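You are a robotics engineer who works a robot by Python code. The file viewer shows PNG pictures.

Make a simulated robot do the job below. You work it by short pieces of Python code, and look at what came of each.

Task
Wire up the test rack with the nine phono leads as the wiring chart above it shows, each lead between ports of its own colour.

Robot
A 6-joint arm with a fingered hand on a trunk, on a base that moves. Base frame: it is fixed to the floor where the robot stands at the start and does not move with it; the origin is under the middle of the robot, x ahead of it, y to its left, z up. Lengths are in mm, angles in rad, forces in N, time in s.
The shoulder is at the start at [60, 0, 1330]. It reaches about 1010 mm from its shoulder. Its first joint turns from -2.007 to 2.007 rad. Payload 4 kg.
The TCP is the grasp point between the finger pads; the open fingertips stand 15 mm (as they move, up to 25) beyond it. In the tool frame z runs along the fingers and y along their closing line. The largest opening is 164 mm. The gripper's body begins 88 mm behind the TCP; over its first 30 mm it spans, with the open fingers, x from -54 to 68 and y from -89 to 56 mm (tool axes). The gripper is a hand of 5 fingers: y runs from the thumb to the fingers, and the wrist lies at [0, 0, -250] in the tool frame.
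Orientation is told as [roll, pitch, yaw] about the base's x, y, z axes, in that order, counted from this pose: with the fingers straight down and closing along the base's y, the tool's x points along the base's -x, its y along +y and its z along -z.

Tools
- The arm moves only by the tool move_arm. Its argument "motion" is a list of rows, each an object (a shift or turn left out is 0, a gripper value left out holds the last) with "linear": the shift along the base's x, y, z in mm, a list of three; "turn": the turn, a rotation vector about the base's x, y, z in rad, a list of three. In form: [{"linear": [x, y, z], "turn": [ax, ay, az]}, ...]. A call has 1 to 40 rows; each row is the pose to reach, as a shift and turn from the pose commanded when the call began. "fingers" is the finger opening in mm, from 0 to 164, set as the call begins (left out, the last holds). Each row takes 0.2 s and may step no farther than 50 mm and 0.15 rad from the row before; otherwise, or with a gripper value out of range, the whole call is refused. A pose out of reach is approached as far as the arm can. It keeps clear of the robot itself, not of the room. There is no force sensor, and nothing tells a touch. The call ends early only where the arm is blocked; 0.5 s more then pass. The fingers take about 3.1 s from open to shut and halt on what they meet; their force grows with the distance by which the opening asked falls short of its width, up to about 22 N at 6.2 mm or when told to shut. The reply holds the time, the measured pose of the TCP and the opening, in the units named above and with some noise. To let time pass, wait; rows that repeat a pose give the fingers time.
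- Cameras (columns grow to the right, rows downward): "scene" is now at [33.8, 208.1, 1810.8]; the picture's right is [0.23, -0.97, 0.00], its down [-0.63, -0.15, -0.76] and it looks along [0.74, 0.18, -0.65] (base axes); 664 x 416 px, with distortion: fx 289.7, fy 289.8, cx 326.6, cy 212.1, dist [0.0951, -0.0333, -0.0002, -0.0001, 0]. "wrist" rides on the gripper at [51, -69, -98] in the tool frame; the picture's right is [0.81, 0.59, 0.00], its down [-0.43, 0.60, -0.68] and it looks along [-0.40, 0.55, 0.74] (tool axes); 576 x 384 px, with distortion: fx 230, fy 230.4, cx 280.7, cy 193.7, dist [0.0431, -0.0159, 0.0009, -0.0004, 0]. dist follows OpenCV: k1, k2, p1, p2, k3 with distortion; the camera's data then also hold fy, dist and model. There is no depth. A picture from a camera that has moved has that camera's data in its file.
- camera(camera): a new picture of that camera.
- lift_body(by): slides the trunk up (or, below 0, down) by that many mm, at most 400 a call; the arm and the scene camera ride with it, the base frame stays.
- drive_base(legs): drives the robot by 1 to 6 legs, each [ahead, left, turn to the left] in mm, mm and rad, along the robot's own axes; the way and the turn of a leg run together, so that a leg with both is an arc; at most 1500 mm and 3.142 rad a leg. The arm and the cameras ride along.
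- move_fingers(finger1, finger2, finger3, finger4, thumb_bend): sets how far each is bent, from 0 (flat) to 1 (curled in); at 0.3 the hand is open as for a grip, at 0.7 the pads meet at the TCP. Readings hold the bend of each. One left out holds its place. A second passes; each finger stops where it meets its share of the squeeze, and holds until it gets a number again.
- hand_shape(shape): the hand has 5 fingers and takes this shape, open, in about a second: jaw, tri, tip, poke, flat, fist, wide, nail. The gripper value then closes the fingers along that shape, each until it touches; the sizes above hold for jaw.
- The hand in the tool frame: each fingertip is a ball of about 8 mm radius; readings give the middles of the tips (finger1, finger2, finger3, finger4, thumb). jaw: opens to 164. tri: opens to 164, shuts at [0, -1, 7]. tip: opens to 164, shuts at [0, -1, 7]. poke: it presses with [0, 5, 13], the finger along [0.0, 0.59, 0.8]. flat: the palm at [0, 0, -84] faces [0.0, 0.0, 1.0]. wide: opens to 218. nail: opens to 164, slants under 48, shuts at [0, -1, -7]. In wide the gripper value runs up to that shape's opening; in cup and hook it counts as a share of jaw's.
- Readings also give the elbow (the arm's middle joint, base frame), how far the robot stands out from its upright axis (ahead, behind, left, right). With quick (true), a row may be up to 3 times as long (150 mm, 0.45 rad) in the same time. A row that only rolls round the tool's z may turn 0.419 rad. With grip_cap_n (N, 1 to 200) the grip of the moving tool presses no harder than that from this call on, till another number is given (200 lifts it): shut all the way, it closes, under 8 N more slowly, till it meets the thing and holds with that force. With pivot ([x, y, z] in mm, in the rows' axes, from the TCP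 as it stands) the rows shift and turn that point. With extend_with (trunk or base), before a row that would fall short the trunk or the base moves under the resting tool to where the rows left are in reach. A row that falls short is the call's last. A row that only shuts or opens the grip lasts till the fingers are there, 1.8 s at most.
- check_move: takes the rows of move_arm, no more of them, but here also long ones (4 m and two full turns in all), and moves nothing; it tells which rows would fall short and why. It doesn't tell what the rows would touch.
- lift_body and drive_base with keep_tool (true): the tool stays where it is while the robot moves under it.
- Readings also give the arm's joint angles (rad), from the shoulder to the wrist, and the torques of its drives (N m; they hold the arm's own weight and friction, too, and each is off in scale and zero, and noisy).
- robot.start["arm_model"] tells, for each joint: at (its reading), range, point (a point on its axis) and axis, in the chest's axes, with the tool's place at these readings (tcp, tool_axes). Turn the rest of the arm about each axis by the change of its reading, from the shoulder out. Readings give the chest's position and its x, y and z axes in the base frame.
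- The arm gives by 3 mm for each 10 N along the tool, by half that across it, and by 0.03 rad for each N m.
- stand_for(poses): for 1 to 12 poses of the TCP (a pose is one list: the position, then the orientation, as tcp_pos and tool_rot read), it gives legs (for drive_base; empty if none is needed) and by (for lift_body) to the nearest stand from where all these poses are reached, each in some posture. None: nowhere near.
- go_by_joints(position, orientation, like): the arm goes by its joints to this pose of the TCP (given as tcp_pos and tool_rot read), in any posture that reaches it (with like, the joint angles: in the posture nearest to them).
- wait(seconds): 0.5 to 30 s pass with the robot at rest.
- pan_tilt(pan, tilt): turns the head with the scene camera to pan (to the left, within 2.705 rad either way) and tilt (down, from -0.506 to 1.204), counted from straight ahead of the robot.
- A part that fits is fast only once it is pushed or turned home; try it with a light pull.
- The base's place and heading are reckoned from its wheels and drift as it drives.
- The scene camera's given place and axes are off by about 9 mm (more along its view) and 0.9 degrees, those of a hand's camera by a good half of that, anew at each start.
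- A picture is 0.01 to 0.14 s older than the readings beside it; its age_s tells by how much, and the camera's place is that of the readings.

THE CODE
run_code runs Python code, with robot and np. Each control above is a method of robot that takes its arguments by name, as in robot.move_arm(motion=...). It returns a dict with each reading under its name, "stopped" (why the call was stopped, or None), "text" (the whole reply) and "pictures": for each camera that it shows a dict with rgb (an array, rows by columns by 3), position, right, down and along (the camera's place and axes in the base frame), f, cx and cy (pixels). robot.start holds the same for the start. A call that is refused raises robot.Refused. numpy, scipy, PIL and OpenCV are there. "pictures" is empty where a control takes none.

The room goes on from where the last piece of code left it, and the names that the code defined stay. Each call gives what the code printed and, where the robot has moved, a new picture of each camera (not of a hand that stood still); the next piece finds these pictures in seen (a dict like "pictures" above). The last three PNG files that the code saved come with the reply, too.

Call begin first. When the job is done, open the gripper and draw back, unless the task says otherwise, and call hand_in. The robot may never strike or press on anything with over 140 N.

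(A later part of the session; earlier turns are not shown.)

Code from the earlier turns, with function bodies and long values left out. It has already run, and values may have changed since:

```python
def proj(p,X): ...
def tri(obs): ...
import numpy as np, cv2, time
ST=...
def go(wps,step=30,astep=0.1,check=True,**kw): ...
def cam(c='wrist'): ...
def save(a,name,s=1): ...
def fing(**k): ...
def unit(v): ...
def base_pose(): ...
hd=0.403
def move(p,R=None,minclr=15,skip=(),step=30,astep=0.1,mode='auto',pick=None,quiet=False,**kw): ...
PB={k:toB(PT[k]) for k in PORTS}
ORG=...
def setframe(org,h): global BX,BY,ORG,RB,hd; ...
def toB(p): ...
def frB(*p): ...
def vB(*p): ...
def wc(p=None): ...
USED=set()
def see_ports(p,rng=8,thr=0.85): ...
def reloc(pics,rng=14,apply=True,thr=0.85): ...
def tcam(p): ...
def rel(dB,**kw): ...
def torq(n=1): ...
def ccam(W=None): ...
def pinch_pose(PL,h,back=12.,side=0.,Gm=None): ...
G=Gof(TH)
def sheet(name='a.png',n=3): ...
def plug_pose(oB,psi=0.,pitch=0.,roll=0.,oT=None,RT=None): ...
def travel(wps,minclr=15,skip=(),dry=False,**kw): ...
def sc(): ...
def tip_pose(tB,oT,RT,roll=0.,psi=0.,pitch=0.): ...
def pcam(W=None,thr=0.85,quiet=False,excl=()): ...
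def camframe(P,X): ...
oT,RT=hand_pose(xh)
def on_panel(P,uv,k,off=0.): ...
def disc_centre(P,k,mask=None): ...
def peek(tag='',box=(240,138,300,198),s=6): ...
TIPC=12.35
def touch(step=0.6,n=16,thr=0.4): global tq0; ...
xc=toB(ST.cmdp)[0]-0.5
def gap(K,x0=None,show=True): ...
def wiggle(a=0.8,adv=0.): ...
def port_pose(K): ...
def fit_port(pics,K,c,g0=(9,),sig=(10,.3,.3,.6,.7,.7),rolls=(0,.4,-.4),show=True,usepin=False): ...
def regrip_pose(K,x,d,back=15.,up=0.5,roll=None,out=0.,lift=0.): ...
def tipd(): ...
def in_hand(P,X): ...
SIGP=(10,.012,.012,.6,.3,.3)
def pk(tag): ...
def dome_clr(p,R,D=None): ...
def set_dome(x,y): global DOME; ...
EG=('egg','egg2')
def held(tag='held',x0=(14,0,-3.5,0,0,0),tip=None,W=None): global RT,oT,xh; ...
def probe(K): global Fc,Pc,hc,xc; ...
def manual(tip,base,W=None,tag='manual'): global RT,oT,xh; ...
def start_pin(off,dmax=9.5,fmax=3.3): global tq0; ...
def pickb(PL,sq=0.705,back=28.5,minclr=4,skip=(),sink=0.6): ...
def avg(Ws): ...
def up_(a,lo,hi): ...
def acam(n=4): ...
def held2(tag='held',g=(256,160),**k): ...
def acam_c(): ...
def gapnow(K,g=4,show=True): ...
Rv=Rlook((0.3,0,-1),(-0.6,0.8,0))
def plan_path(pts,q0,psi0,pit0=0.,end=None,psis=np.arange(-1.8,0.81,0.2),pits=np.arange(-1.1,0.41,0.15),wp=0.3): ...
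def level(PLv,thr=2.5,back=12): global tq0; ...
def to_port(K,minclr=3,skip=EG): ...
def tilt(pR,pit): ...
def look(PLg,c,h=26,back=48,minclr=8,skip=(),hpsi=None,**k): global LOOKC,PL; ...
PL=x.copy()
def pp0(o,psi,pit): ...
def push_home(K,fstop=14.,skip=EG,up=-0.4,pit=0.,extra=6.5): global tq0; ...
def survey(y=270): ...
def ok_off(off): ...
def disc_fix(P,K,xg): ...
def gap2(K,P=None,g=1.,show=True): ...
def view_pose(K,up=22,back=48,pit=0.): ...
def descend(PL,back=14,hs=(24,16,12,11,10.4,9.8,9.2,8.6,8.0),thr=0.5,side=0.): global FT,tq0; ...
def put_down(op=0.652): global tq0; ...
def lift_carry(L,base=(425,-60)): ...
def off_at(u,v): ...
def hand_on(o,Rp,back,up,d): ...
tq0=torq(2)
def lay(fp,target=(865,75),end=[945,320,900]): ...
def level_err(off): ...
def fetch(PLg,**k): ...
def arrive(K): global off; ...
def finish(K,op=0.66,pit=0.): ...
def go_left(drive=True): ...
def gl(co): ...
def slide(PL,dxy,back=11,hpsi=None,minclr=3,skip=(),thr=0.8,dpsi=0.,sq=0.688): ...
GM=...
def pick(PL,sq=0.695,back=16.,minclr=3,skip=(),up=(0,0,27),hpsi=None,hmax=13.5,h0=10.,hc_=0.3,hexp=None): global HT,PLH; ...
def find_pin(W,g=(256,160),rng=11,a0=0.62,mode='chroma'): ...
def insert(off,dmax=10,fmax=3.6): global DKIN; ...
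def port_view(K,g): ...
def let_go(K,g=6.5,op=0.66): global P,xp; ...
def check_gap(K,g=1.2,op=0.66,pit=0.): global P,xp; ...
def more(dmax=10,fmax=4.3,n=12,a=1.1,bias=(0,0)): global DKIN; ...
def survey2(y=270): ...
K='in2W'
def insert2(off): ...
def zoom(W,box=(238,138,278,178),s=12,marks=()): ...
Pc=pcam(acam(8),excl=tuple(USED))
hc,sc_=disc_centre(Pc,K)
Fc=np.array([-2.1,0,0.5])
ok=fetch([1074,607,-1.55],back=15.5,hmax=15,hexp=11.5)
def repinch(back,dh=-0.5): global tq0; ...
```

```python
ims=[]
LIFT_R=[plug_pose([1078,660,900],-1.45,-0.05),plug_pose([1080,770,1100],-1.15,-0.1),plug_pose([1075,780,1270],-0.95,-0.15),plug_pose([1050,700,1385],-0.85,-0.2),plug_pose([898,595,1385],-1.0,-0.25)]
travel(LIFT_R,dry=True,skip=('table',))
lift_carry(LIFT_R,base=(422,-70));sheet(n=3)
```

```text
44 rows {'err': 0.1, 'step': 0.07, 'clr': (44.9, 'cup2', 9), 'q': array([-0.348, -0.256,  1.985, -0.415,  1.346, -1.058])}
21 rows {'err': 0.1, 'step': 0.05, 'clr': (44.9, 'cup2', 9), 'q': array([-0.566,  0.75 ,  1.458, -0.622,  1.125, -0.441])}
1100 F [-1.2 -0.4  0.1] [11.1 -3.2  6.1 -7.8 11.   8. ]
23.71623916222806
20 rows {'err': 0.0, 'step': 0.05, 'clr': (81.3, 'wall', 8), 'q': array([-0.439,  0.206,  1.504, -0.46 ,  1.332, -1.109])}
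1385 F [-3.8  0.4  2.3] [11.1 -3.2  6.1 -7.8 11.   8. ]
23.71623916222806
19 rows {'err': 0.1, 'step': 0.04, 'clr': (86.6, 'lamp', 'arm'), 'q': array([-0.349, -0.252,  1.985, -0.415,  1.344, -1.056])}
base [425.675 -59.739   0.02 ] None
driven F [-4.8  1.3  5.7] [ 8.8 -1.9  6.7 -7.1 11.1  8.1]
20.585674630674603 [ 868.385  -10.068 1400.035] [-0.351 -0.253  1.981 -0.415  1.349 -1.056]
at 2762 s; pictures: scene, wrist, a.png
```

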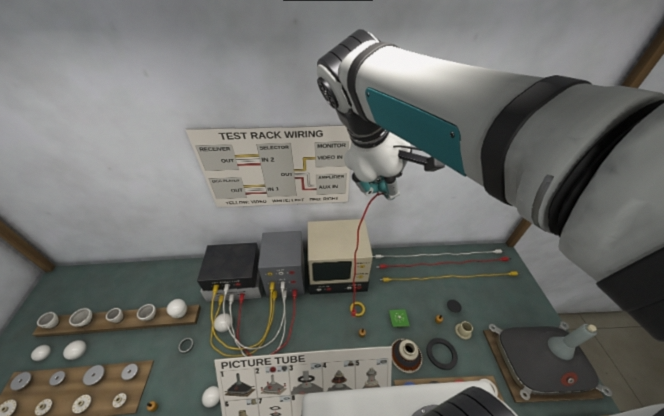

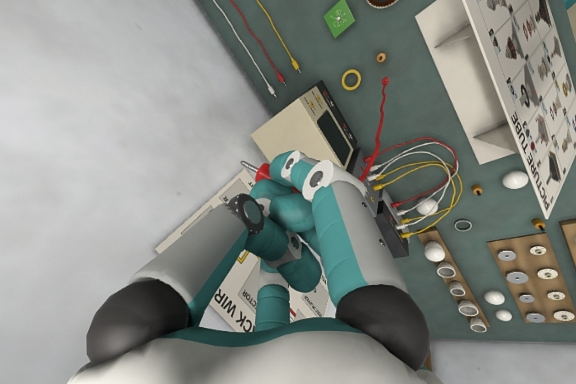

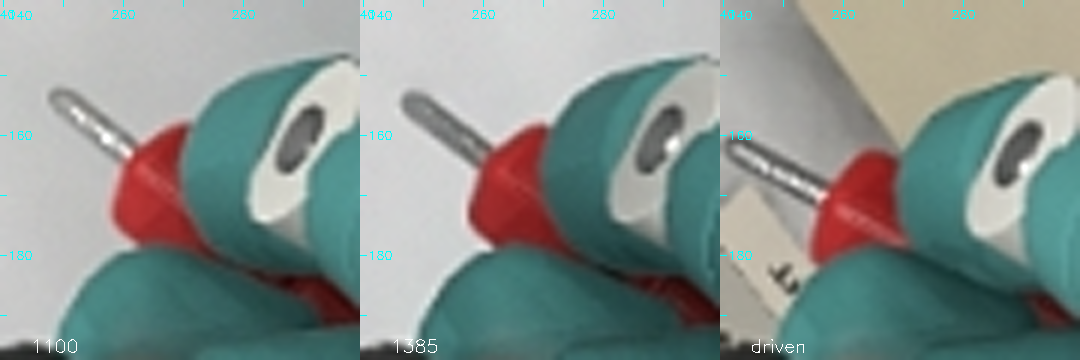

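```python
ims=[]
Wc=ccam();S=sc();X,e=tri([(Wc,386,82),(S,352,313)]);fp=toB(X);print(fp,e)
lay(fp,target=(870,85),end=[945,325,900])
print(reloc([wc(acam(3))],apply=False));sheet(n=1)
```

```text
[834.284  28.975 931.836] [2.1, 2.1]
offset [ -39.   47. -455.]
46 rows {'err': 0.0, 'step': 0.04, 'clr': (43.4, 'left', 14), 'q': array([-0.936,  1.012,  1.688, -1.295,  0.654, -0.102])}
laid F [-0.5  0.8  2.2] [ 8.8 -1.9  6.7 -7.1 11.1  8.1]
20.585674630674603
reloc [] shift [0. 0. 0. 0.] rms nan
[0. 0. 0. 0.]
at 2774 s; pictures: scene, wrist, a.png
```

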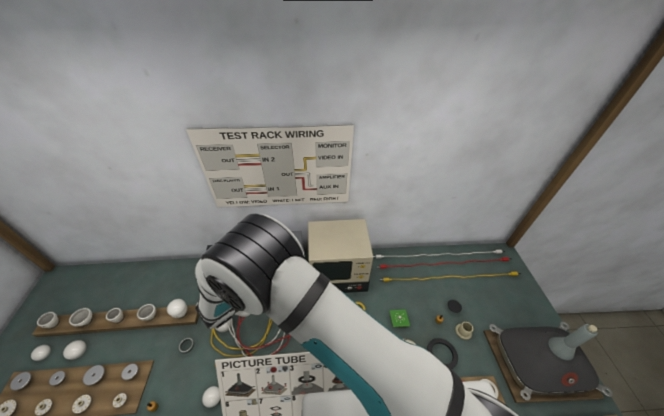

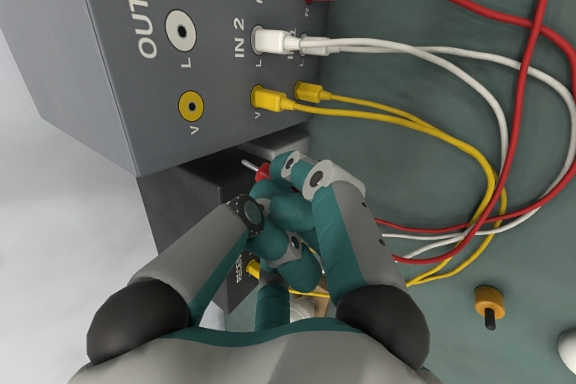

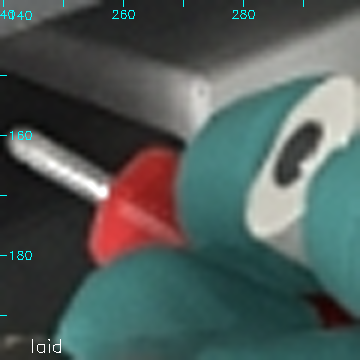

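```python
ims=[]
Wr=wc(acam(4));r=reloc([Wr],rng=24,apply=False);print(r)
setframe(ORG+vB(r[0],r[1],0),hd);print(reloc([Wr],apply=False))
```

```text
reloc [['outY']] shift [ 3.9 17.   0.2 -0.2] rms 0.00
[ 3.919 17.032  0.167 -0.151]
reloc [['outW', 'outY']] shift [-2.4 -0.5  1.3 -8.5] rms 0.19
[-2.411 -0.547  1.262 -8.493]
at 2774 s; pictures: none, as the robot has not moved
```

```python
ims=[]
travel([plug_pose([936,335,795],-0.4,0)],minclr=5,vmax=10);peek('low')
go([pinch_pose([936,335,-0.4],15,12)],step=4);torq();fing(finger1=0.675,finger3=0.675);fing(finger1=0.652,finger3=0.652);peek('open');rel([0,0,18],step=6)
x,inf=look([942,332,-0.45],'R',h=32,back=42,hpsi=-0.5,minclr=4);sheet(n=3)
```

```text
16 rows {'err': 0.0, 'step': 0.03, 'clr': (19.3, 'sign', 'arm'), 'q': array([-0.978,  1.321,  1.375, -1.186,  0.713, -0.076])}
low F [0.  0.7 1.1] [ 8.8 -1.9  6.7 -7.1 11.1  8.1]
open F [0.2 0.2 1. ] [ 16.5  -6.6   6.1 -11.2  14.5   6.1]
plug [945.84 334.13  -1.12] {'n': 70, 'inl': 64, 'med': 0.14, 'pin': 0, 'po': np.float64(0.0), 's': 0.74}
at 2785 s; pictures: scene, wrist, a.png
```

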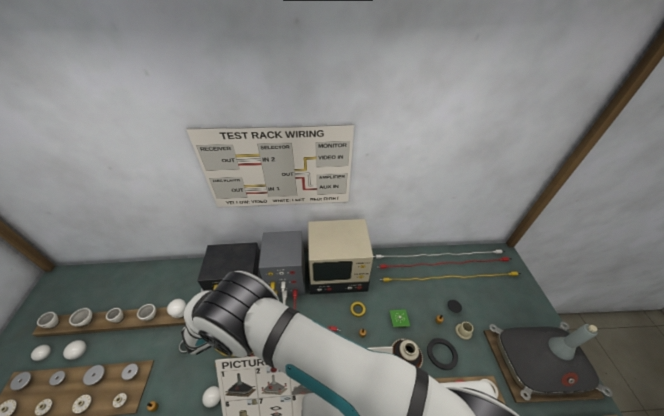

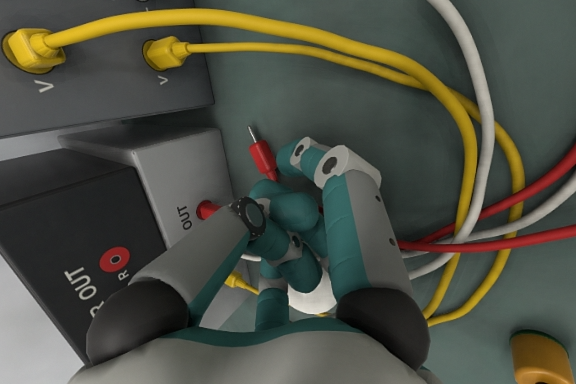

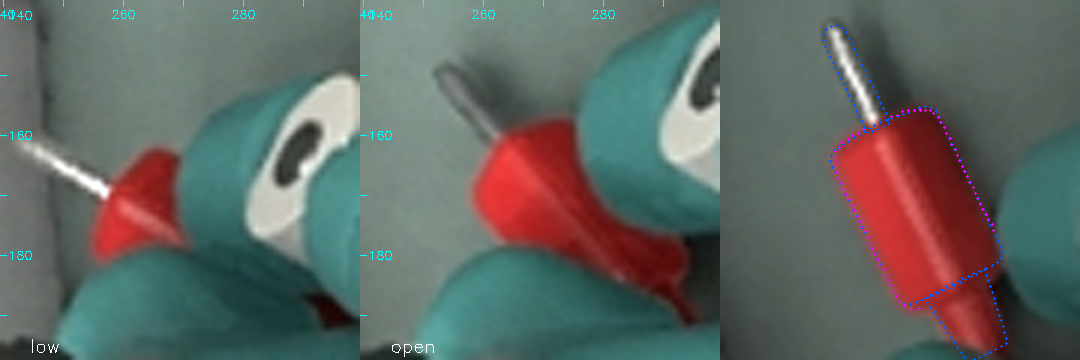

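```python
ims=[]
slide(PL,(-4,-18),back=11,hpsi=-0.7,dpsi=0.25,skip=EG,thr=1.0)
x,inf=look([942,321,-0.6],'R',h=32,back=42,hpsi=-0.55,minclr=3);sheet(n=3)
```

```text
move [940.7 344.3 801.9] {'err': 0.0, 'step': 0.05, 'clr': (16.6, 'sign', 'arm'), 'q': array([-0.962,  1.444,  1.085, -0.875,  0.92 , -0.171])}
touch at 26 [-1.4 -1.8  2. ]
press F [-0.  -1.7  2.6] [ 11.2  -3.3   7.1 -11.    8.1   6.8]
slid F [0.  1.3 0.5] [11.2 -3.3  7.1 -6.5 10.3  7.4]
plug [945.23 332.32  -1.18] {'n': 67, 'inl': 64, 'med': 0.21, 'pin': 0, 'po': np.float64(0.0), 's': 0.48}
at 2798 s; pictures: scene, wrist, a.png
```

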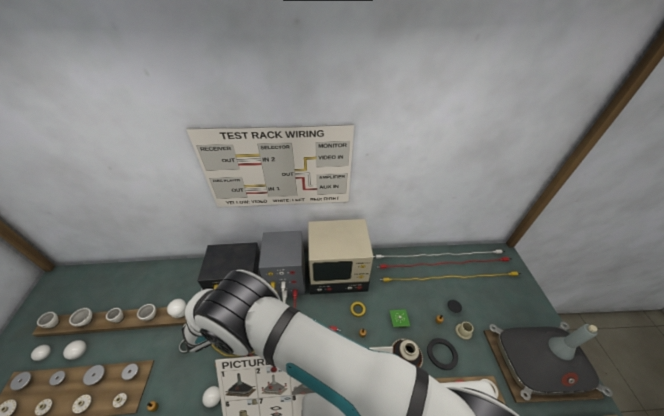

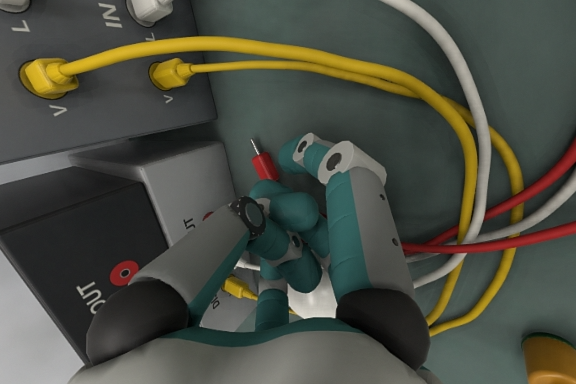

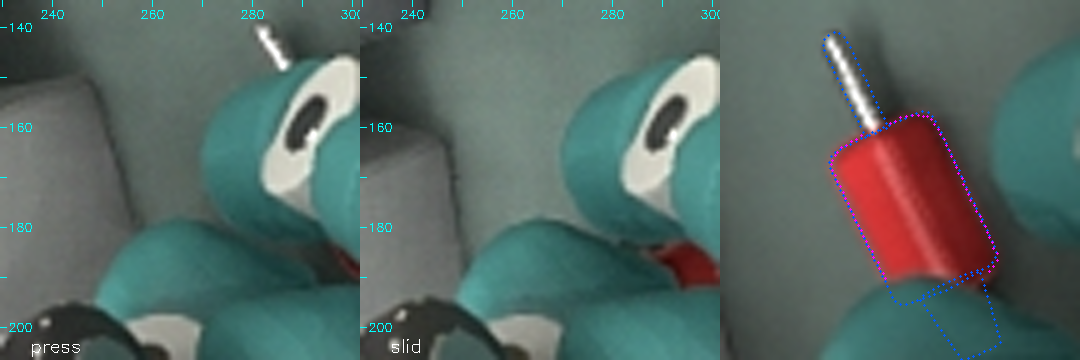

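```python
ims=[]
slide(PL+[0,0.5,0],(-6,-20),back=12,hpsi=-0.1,dpsi=0.0,skip=EG,thr=1.2,sq=0.70)
x,inf=look([940,316,-0.9],'R',h=32,back=38,hpsi=-0.55,minclr=3);sheet(n=3)
```

```text
move [940.2 344.  801.9] {'err': 0.0, 'step': 0.13, 'clr': (12.4, 'sign', 'arm'), 'q': array([-0.931,  1.284,  1.491, -1.577,  0.564,  0.011])}
touch at 22 [1.3 0.7 1.3]
press F [1.  0.1 2. ] [ 5.  -0.6  6.4 -7.1  7.5  7.9]
slid F [0.5 0.5 0. ] [ 8.1 -2.1  6.5 -4.7  7.1  6.8]
plug [943.27 333.8   -0.36] {'n': 19, 'inl': 14, 'med': 0.32, 'pin': 0, 'po': np.float64(0.0), 's': 0.4}
at 2815 s; pictures: scene, wrist, a.png
```

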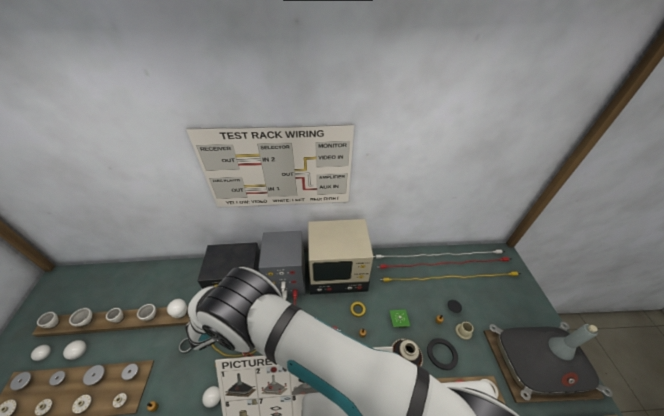

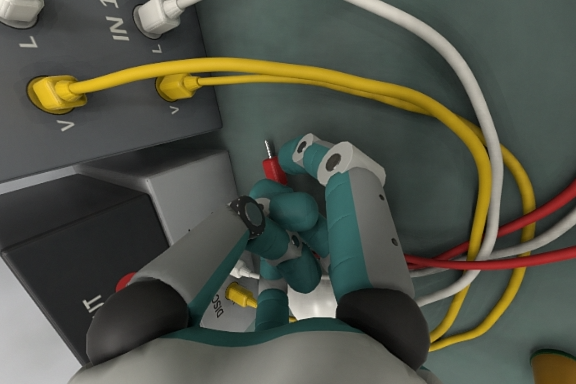

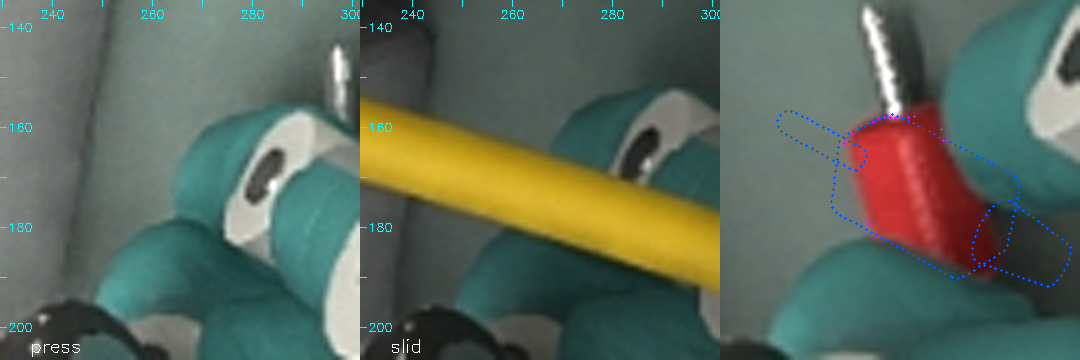

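```python
ims=[]
rel([0,8,60],step=8);rel([0,0,120],step=15)
move(frB(900,150,1060),Rv,minclr=10,quiet=True);print(reloc([wc(acam(3))]),np.round(base_pose(),3))
W1=survey2(200)
```

```text
reloc [['outR', 'outW', 'outY', 'in2R', 'recR', 'auxR', 'auxW', 'tapW', 'vidY', 'vidOut']] shift [-4.4 -1.   2.3  5.1] rms 0.19
[-4.438 -1.049  2.275  5.1  ] [424.886 -72.889   0.015]
at 2825 s; pictures: scene, wrist, b.png
```

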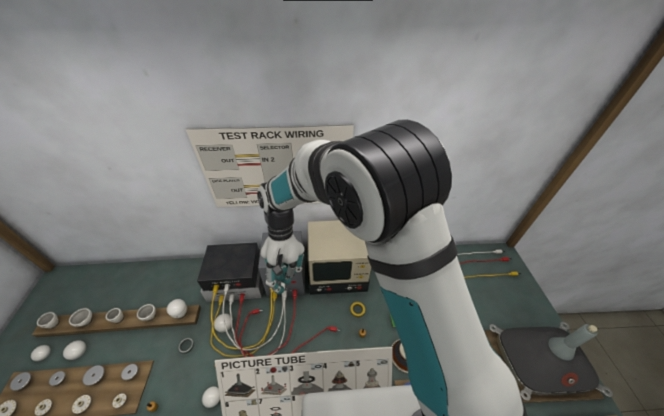

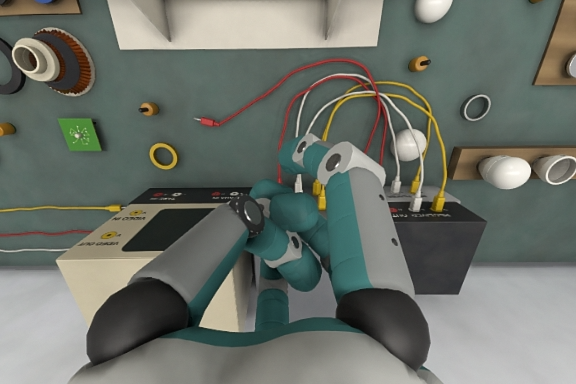

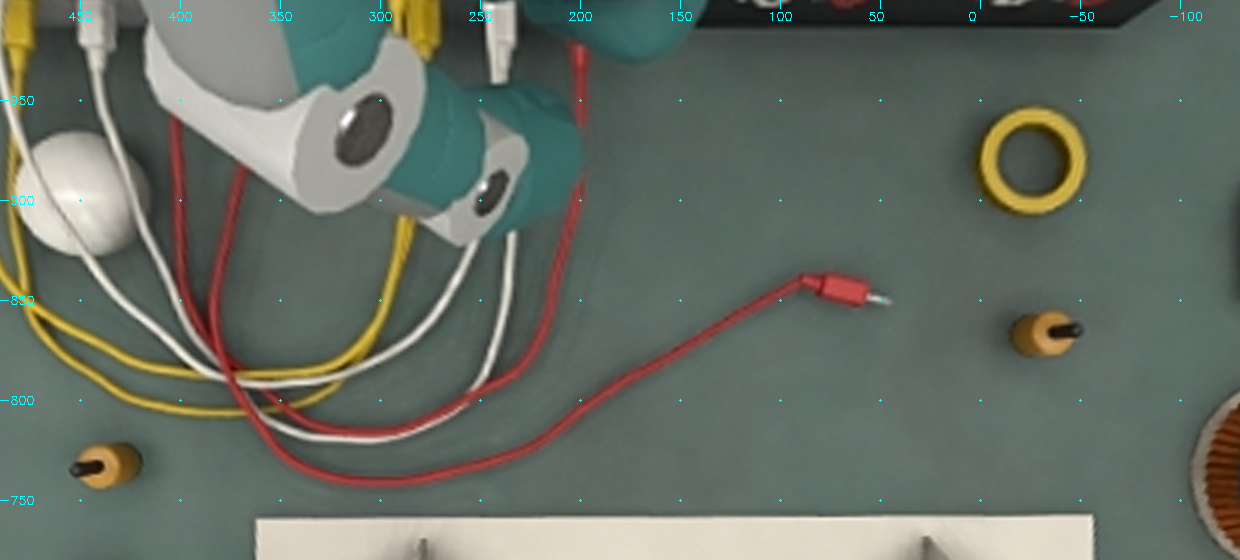

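```python
ims=[]
ok=fetch([853,57,-1.78],hpsi=-1.68,back=15.,hc_=0.0,hexp=10);print(ok)
U=[plug_pose([860,75,900],-1.5,0),plug_pose([890,130,1070],-1.1,-0.05),plug_pose([935,240,1185],-0.6,-0.1),plug_pose([985,335,1245],-0.1,-0.1),plug_pose([985,338,1325],0,-0.1),plug_pose([945,170,1335],-0.5,-0.2),plug_pose([905,0,1335],-1.0,-0.25)]
travel(U,dry=True,vmax=14,skip=('table',));sheet(n=5)
```

```text
plug [854.39  57.13  -1.81] {'n': 75, 'inl': 73, 'med': 0.25, 'pin': 0, 'po': np.float64(0.0), 's': 0.63}
touch at 10.4 [ 0.8 -0.   2.5]
down F [ 0.8 -0.1  3.1] [ 19.6  -6.3   6.8 -11.8  16.7   7.1]
shift [-0.5  0.8]
before shut [-0.1  0.1 -0. ]
shut F [-0.   0.3  0.4] [11.5 -4.3  7.8 -7.9  8.6  8.3]
up F [-0.1  0.  -0.3] [12.5 -3.7  7.6 -7.   8.3  7.7]
tipd 22.9
pin [250.9 152.6] {'s': 0.106, 'amp': 0.128, 'rms': 0.68, 'ang': 0.69}
held [16.33 -0.12 -4.01  0.   -0.06 -0.13] [15.5  -0.08 -4.14  0.04 -0.09 -0.19] {'n': 18, 'inl': 18, 'med': 0.18, 'pin': 0, 'po': np.float64(0.0)} tip px [252.2 153.7]
pitch/yaw [ 1.   -0.08  0.05]
True
76 rows {'err': 0.0, 'step': 0.07, 'clr': (48.1, 'sign', 4), 'q': array([-0.401, -0.117,  1.975, -0.431,  1.247, -0.962])}
at 2849 s; pictures: scene, wrist, a.png
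```

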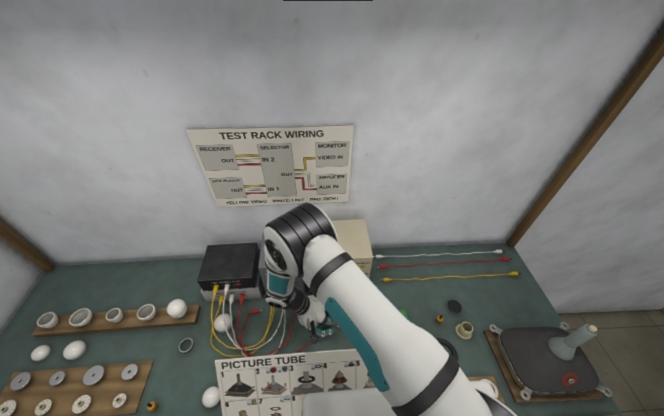

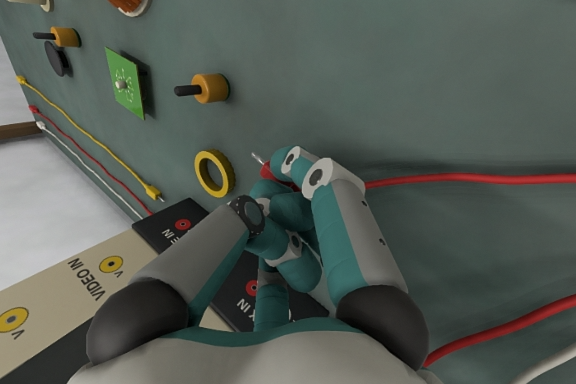

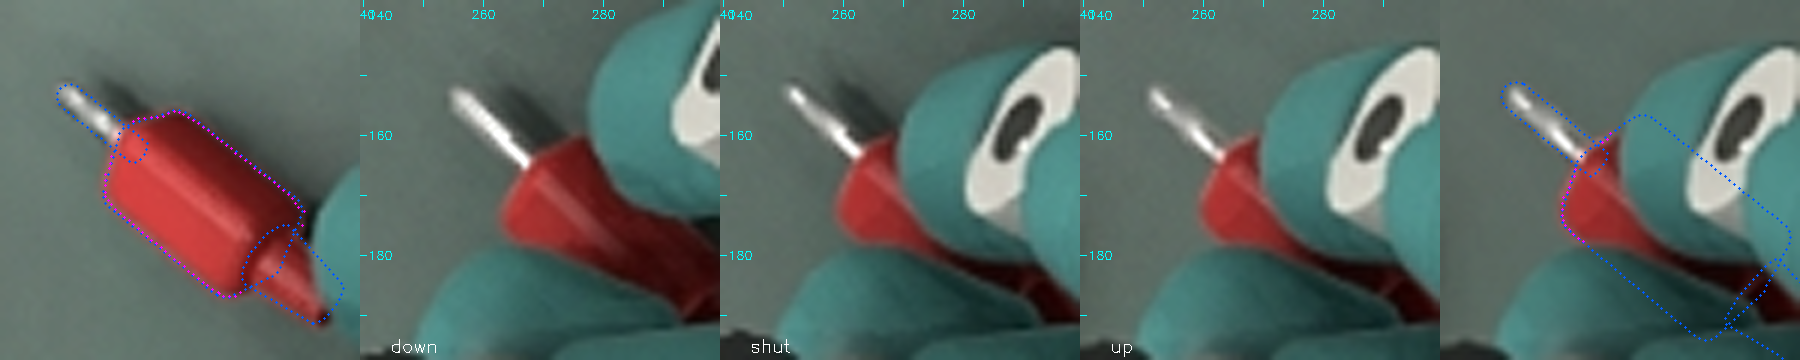

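```python
ims=[]
def repinch(back,dh=-0.8,fwd=1.5):
    global tq0
    go([pinch_pose(PLH,HT+6,back,Gm=GM)],step=8);tq0=torq(2);go([pinch_pose(PLH,HT+0.8,back,Gm=GM)],step=3)
    fing(finger1=0.675,finger3=0.675);fing(finger1=0.664,finger3=0.664);go([pinch_pose(PLH,HT+0.8,back-fwd,Gm=GM)]);go([pinch_pose(PLH,HT+dh,back-fwd,Gm=GM)]);torq();peek('open')
    fing(finger1=0.695,finger3=0.695);peek('shut');rel([0,0,3]);rel([0,0,27],step=6);torq();print('tipd',round(tipd(),1))
repinch(15.);held2(g=(252,155));sheet(n=3)
```

```text
open F [0.1 0.  0.2] [15.8 -5.2  6.7 -8.6 13.   5.9]
shut F [0.6 0.5 2.3] [11.6 -3.5  9.3 -7.3  9.2  7.9]
tipd 24.0
pin [253.9 152.1] {'s': 0.101, 'amp': 0.117, 'rms': 0.68, 'ang': 0.75}
held [16.38 -0.04 -3.47 -0.04 -0.07 -0.08] [15.63 -0.08 -4.19  0.   -0.09 -0.15] {'n': 19, 'inl': 19, 'med': 0.19, 'pin': 0, 'po': np.float64(0.0)} tip px [255.2 153.2]
at 2860 s; pictures: scene, wrist, a.png
```

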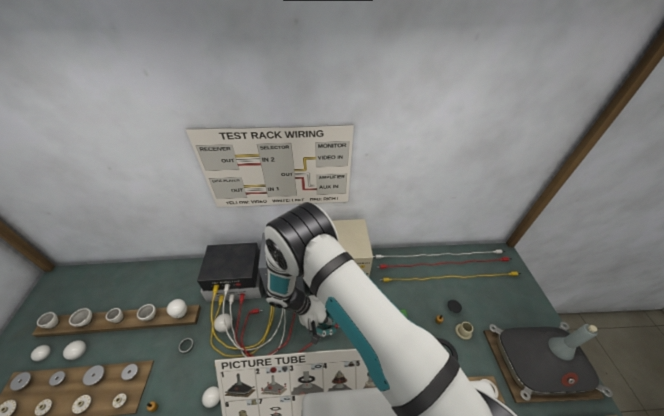

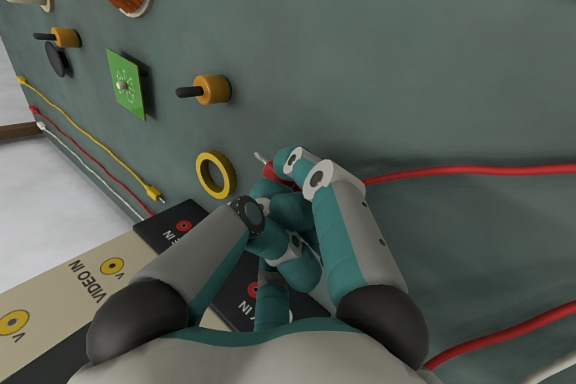

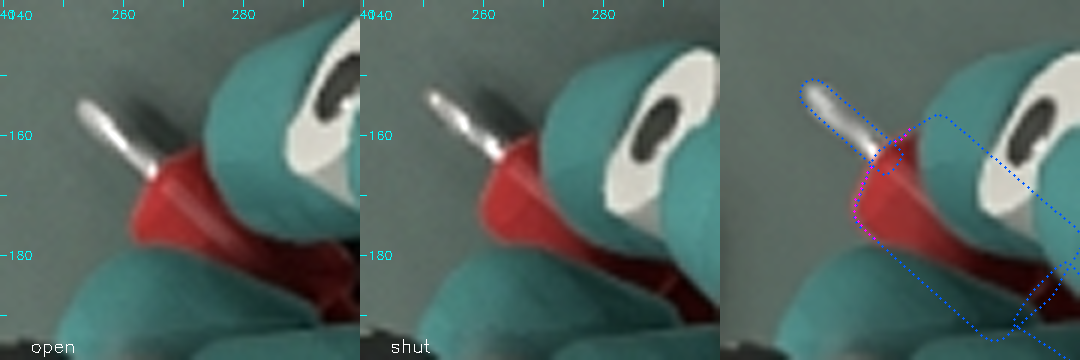

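```python
ims=[]
travel(U[:3],vmax=14,skip=('table',));peek('1185');assert tipd()>21
travel(U[3:5],vmax=8);peek('1325');print(tipd());sheet(n=2)
save(cam('scene')['rgb'][200:416,150:450],'s.png',3)
```

```text
38 rows {'err': 0.1, 'step': 0.05, 'clr': (48.2, 'sign', 4), 'q': array([-0.849,  0.367,  1.832, -0.684,  0.997, -0.648])}
1185 F [-3.1 -1.4 -0.3] [13.6 -3.   8.7 -6.7  9.8  7.6]
30 rows {'err': 0.1, 'step': 0.04, 'clr': (126.2, 'lamp', 'arm'), 'q': array([-0.833,  0.303,  1.549, -0.511,  0.96 , -1.434])}
1325 F [-3.9 -2.4 -2.3] [13.6 -3.   8.7 -6.7  9.8  7.6]
24.023738260312445
at 2875 s; pictures: scene, wrist, a.png, s.png
```

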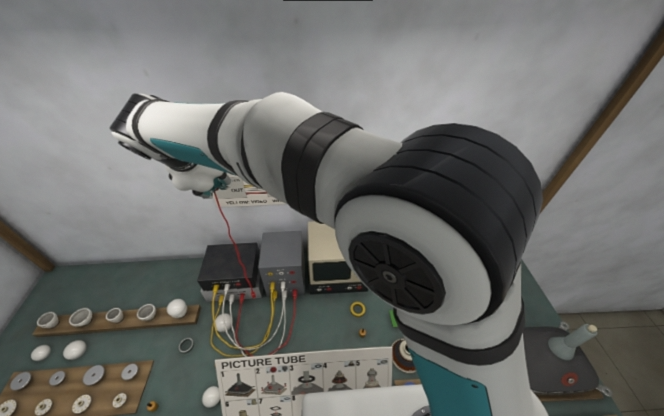

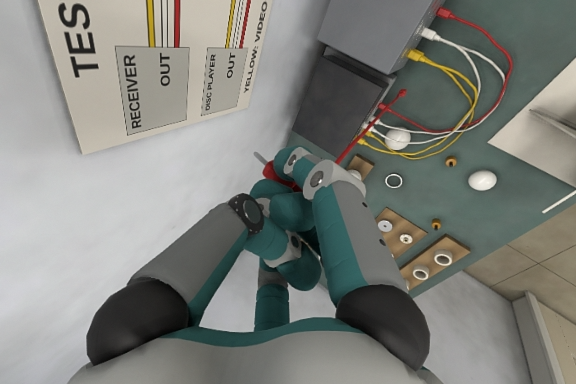

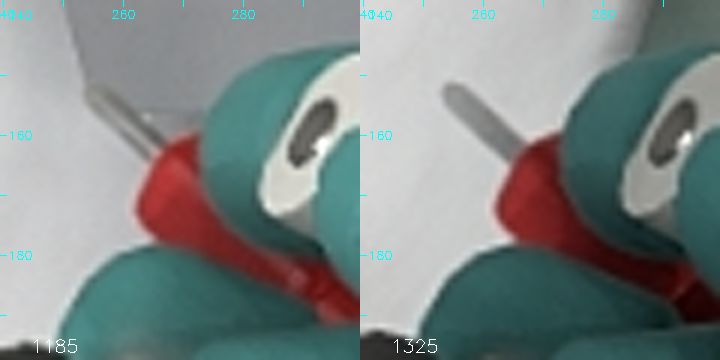

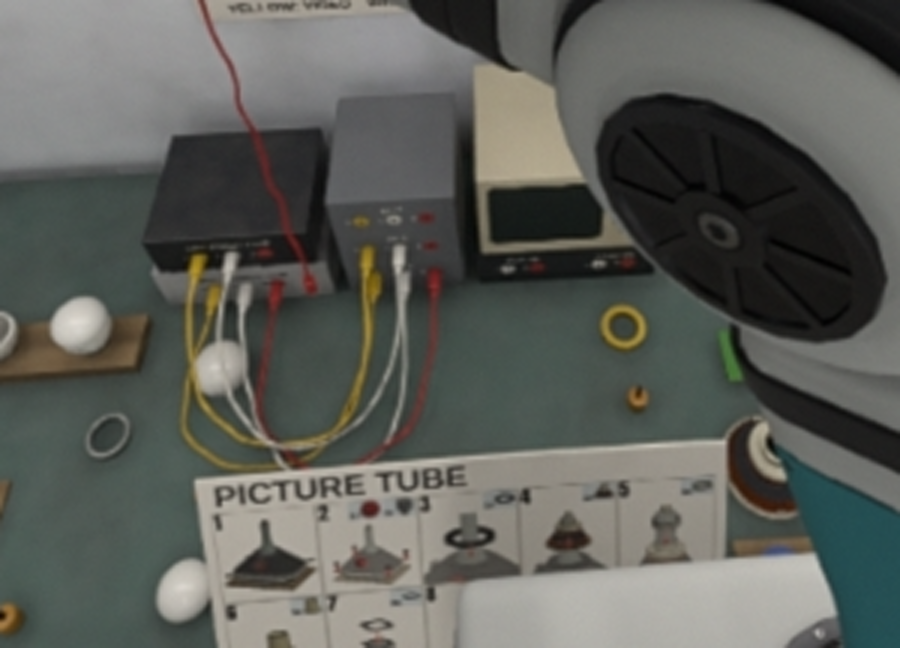

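```python
ims=[]
U2=[plug_pose([965,320,1378],-0.05,-0.1),plug_pose([940,170,1378],-0.5,-0.2),plug_pose([905,10,1360],-1.0,-0.25)]
travel(U2,vmax=12);torq(2);peek('strip');print(tipd());sheet(n=1)
```

```text
36 rows {'err': 0.1, 'step': 0.03, 'clr': (103.1, 'lamp', 'arm'), 'q': array([-0.423, -0.116,  1.909, -0.422,  1.316, -0.97 ])}
strip F [-3.9 -0.2 -0.5] [13.6 -3.   8.7 -6.7  9.8  7.6]
24.023738260312445
at 2884 s; pictures: scene, wrist, a.png
```

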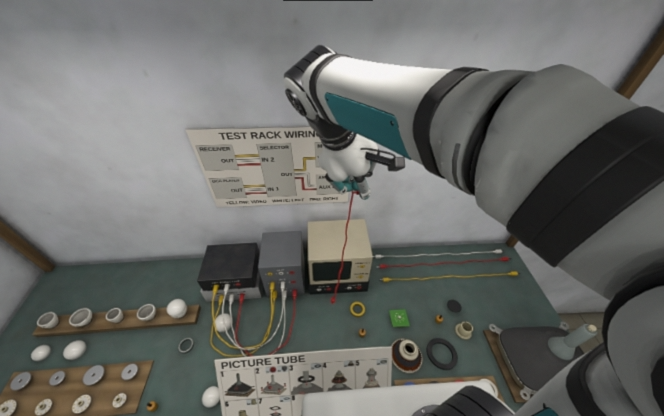

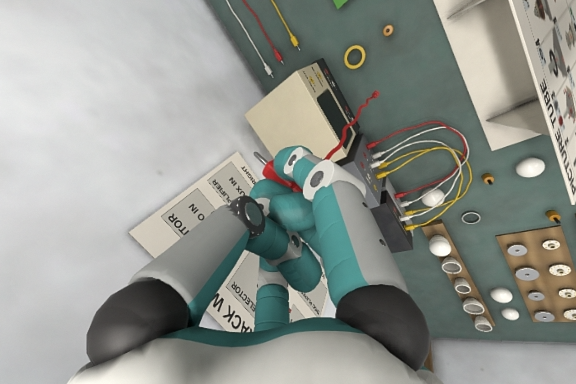

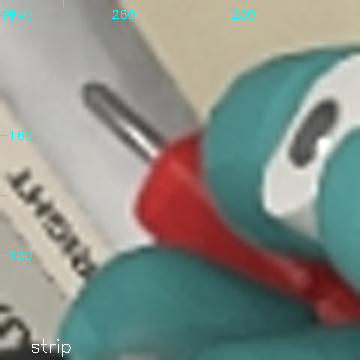

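```python
ims=[]
Wc=ccam();S=sc();X,e=tri([(Wc,377,94),(S,333,300)]);fp=toB(X);print(fp,e)
lay(fp,target=(868,85),end=[945,334,906])
held2(g=(253,152),mode='bright',rng=5);print('pitch/yaw',G.T@RT[:,0]);sheet(n=2)
```

```text
[889.074  67.502 908.357] [3.2, 3.2]
offset [ -16.   58. -452.]
43 rows {'err': 0.0, 'step': 0.04, 'clr': (43.4, 'left', 14), 'q': array([-0.964,  1.018,  1.631, -1.217,  0.68 , -0.176])}
laid F [-1.7 -1.9 -0.6] [13.6 -2.   9.  -7.2  9.3  8.7]
23.673191588799344
pin [256.6 151.8] {'s': 0.149, 'amp': 0.164, 'rms': 3.04, 'ang': 0.72}
held [15.62 -0.2  -4.81 -0.07 -0.05 -0.21] [13.54 -0.13 -3.82  0.04 -0.2   0.04] {'n': 17, 'inl': 14, 'med': 0.23, 'pin': 0, 'po': np.float64(0.0)} tip px [257.9 152.8]
pitch/yaw [ 0.997 -0.06  -0.056]
at 2896 s; pictures: scene, wrist, a.png
```

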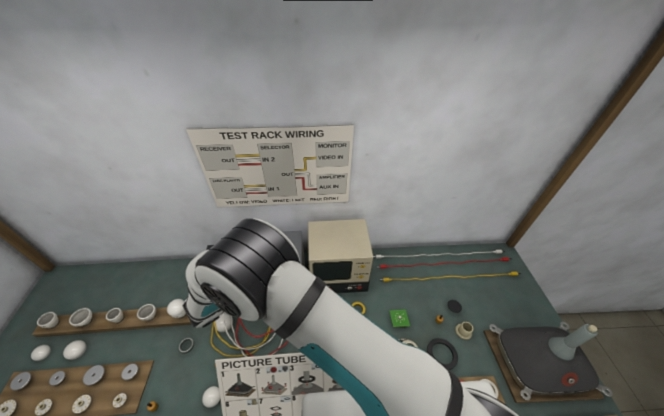

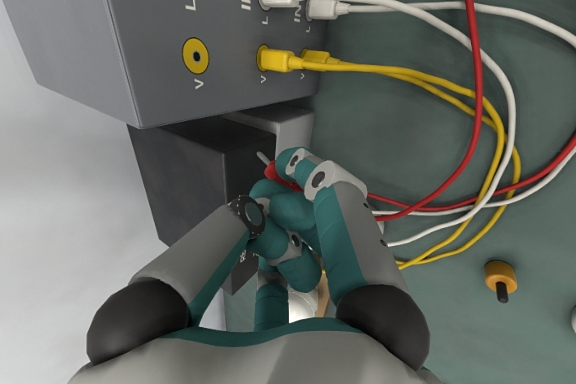

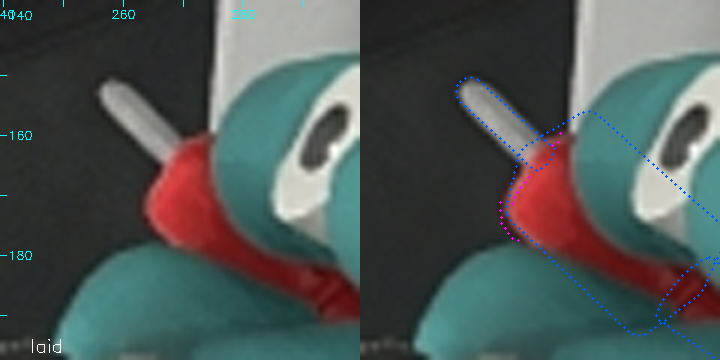

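```python
ims=[];K='recR'
def probe(K):
    global Pc,hc,Fc,xc
    s,Fc=touch(0.5,22,0.5);Pc=pcam(acam(8),quiet=True,excl=tuple(USED));hc,sc_=disc_centre(Pc,K);xc=toB(ST.cmdp)[0]+Fc[0]*0.5
    Tc=tcam(Pc);uv,ub=proj(Tc,[oT+TIPC*RT[:,0],oT]);uv=uv+unit(ub-uv)*(0.2+0.9*max(0,-Fc[0]-.3))
    off=on_panel(Pc,uv,K,1.65)-hc
    print('disc',(hc-PB[K]).round(1),round(sc_,2),'tip px',uv.round(1),'offset',off.round(1),'model',(toB(camframe(Pc,oT+TIPC*RT[:,0]))-hc).round(1))
    u0,v0=int(uv[0])//4*4-16,int(uv[1])//4*4-20
    save(zoom(Pc,(u0,v0,u0+40,v0+40),18,marks=[(proj(Pc,frB(hc))[0],(0,255,255)),(uv,(0,255,0))]),'z.png');return off
travel([tip_pose([962,372,895],oT,RT,psi=-0.1),tip_pose([974,386,880],oT,RT)],minclr=4,skip=EG,vmax=10)
arrive(K);sheet(n=1)
```

```text
12 rows {'err': 0.1, 'step': 0.07, 'clr': (34.9, 'sign', 3), 'q': array([-0.97 ,  1.074,  1.634, -1.654,  0.557, -0.056])}
there F [-2.  -2.6  0.2] [14.5 -1.4  9.  -7.2  9.3  8.7]
no ports seen
contact after 6.0 [-1.87 -0.07  0.72]
disc [0. 0. 0.] 0.86 tip px [259.1 153.9] offset [-1.6 -1.4  4. ] model [-0.8 -1.8  4.5]
level err [0.9 0.1]
at 2914 s; pictures: scene, wrist, z.png, a.png
```

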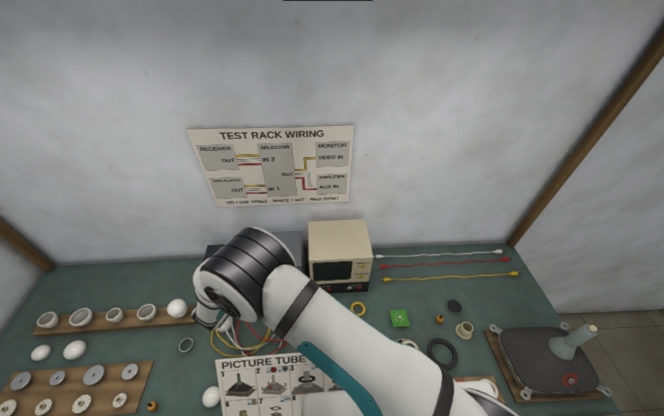

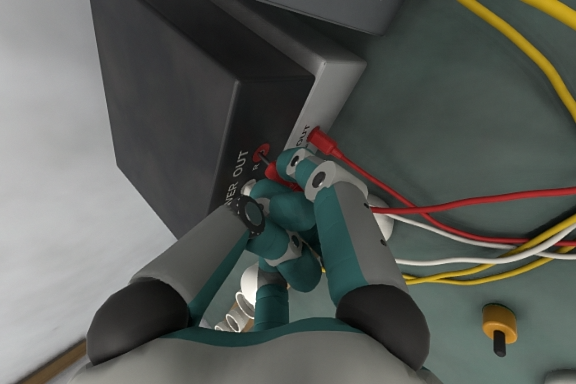

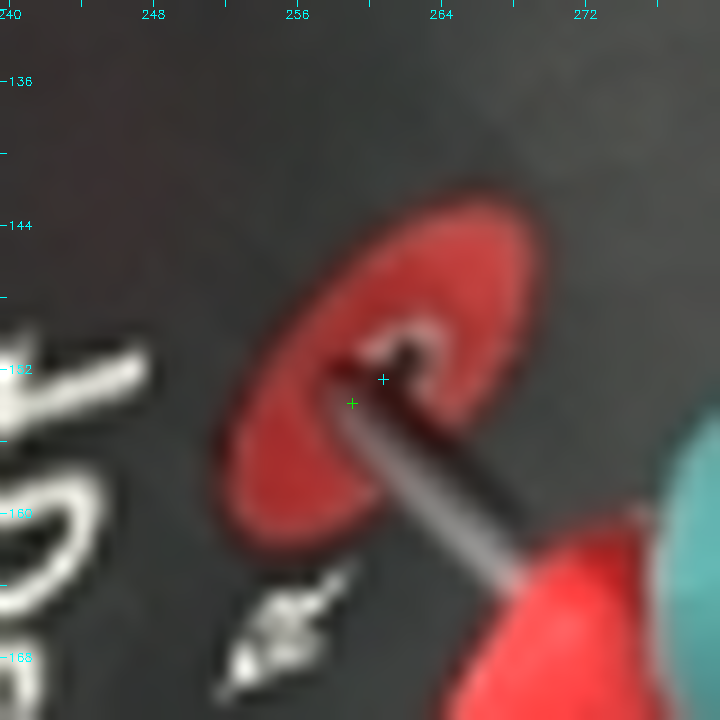

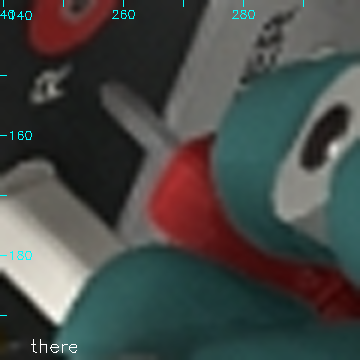

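```python
ims=[];insert2(off_at(259.5,153.7))
```

```text
offset [-1.6 -1.4  3.6]
2.5 F [-0.3  0.3  0. ] [14.  -1.   9.7 -7.2  9.3  8.7]
5.0 F [-0.7  0.1  0.4] [14.  -1.   9.7 -7.2  9.3  8.7]
0.1:[ 0.1 -0.1 -0.1] 1.3:[ 0.1 -0.1 -0.2] 2.5:[-0.3  0.3  0. ] 3.5:[-1.3 -0.   0.4] 4.5:[-2.6  0.1  1.4] 5.0:[-0.7  0.1  0.4] 6.0:[-2.8 -0.3  1.1] 6.5:[-3.8  0.2  1.9] 6.5:[-3.9  0.2  1.9]
6.5 F [-3.7 -0.1  1.8] [15.5 -0.2  9.3 -7.2  9.3  8.7]
d kin [-0.6 -3.  -3.7]
8.4 F [-2.4  0.4  0.4] [15.   0.5  9.  -7.2  9.3  8.7]
7.0:[-3.4  0.1  1.5] 7.5:[-1.7 -0.4  0.4] 8.4:[-2.5 -0.1 -0.1] 8.9:[-2.4 -0.6  0.1] 9.8:[-2.7 -0.1  1. ] 10.3:[-3.4 -0.4  1.1]
10.3 F [-3.3 -0.3  1.2] [15.   0.5  9.  -7.2  9.3  8.7]
d kin [-0.6 -3.1 -3.2]
at 2956 s; pictures: scene, wrist, a.png
```

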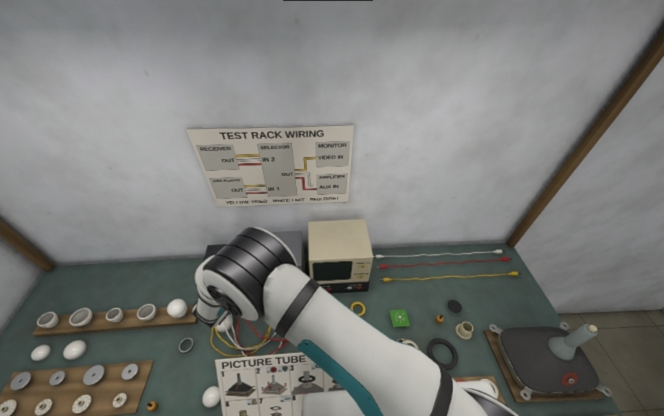

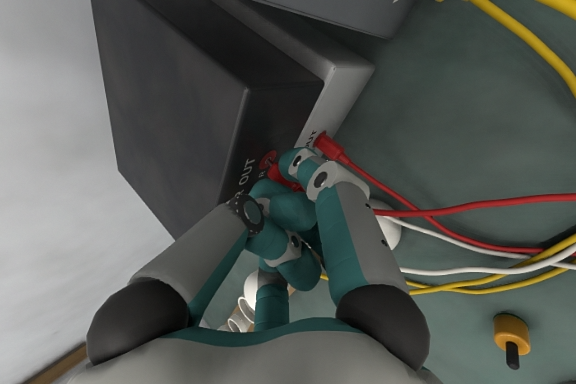

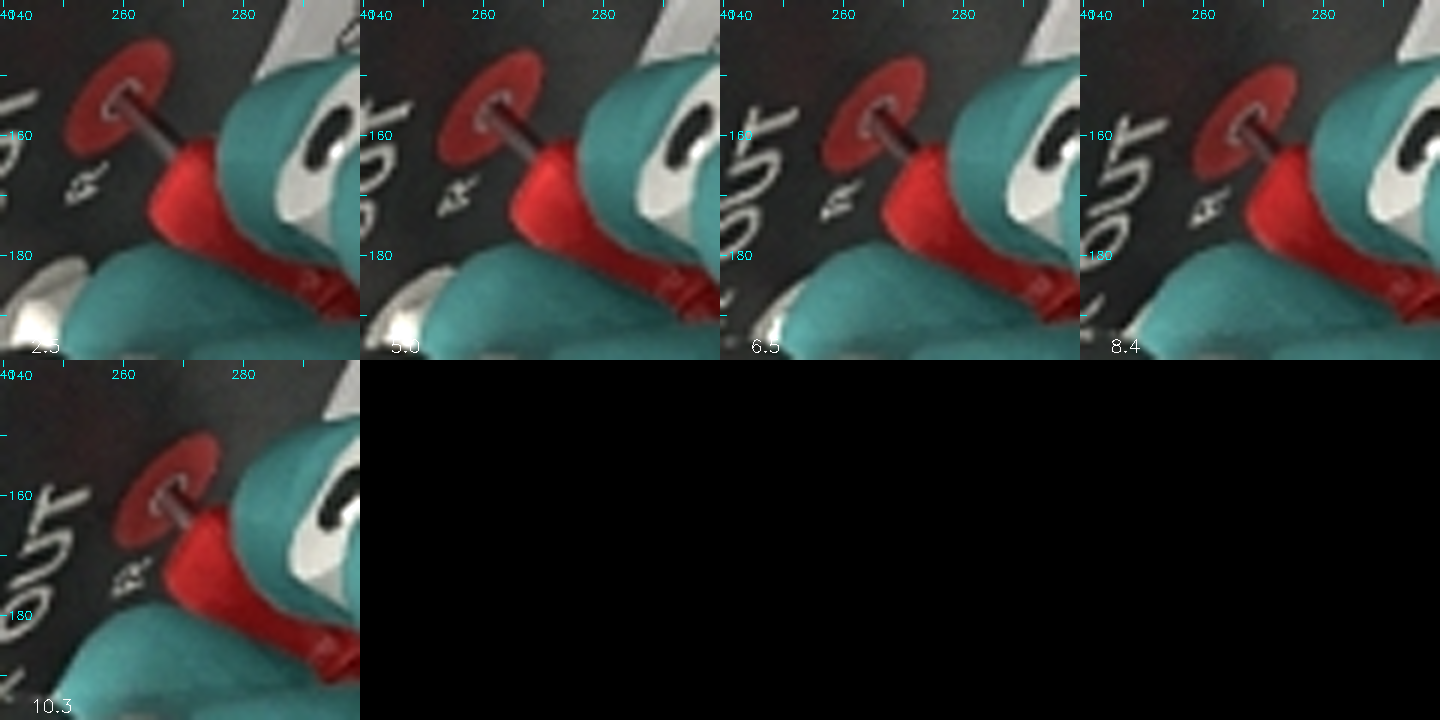

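```python
ims=[]
def port_view(K,g):
    Wa=acam(4);P=pcam(Wa,excl=tuple(USED)+(K,));npt=len([k for k in see_ports(ccam(Wa)) if k not in USED and k!=K])
    if npt==0: P=dict(ccam(Wa));P['position']=P['position']+vB(DKIN);P['d']=DKIN.copy()
    P['tips']=ST.tips
    x,inf=fit_port([P],K,K[-1],g0=(g,),rolls=(0,.4,-.4),sig=(10,.012,.012,.6,1.5,1.5),show=False)
    Q,dx,n,md=disc_fix(P,K,x*[1,0,0,1,1,1]);d=np.array(P['d'],float)
    if n>25 and md<0.2 and abs(dx[2]-8.3)<0.6:
        d=d-[0,dx[0],dx[1]];P=Q
        if np.abs(dx[:2]).max()>0.8:
            x,inf=fit_port([P],K,K[-1],g0=(x[0],),rolls=(x[3],),sig=SIGP,show=False);P,dx2,n,md=disc_fix(P,K,x);d=d-[0,dx2[0],dx2[1]]
    else: print('no rim fit',dx.round(2),n,md)
    r=unit(PB[K]-toB(P['position']));s=((DKIN-d)@r)*(1.0 if npt==0 else 0.9 if npt<2 else 0.5 if npt<4 else 0.25)
    P=dict(P);P['position']=P['position']+vB(r*s);P['d']=d+r*s
    x,inf=fit_port([P],K,K[-1],g0=(x[0],),rolls=(x[3],),sig=SIGP);print('gap',K,x.round(2),'inl',inf['inl'],'/',inf['n'],'rim',dx.round(1),n,'ports',npt,'along ray %.1f'%s,'d',P['d'].round(1))
    return P,x
let_go(K);sheet(n=2)
```

```text
open F [ 0.  -0.1 -0.1] [ 14.6  -5.2   6.4 -10.1  13.4   5.7]
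no ports seen
gap recR [ 6.75 -0.01 -0.01  0.06  0.38  0.4 ] inl 56 / 64 rim [-0.8 -0.8  8.6] 63 ports 0 along ray -0.1 d [-0.6 -2.  -2.4]
at 2960 s; pictures: scene, wrist, a.png
```

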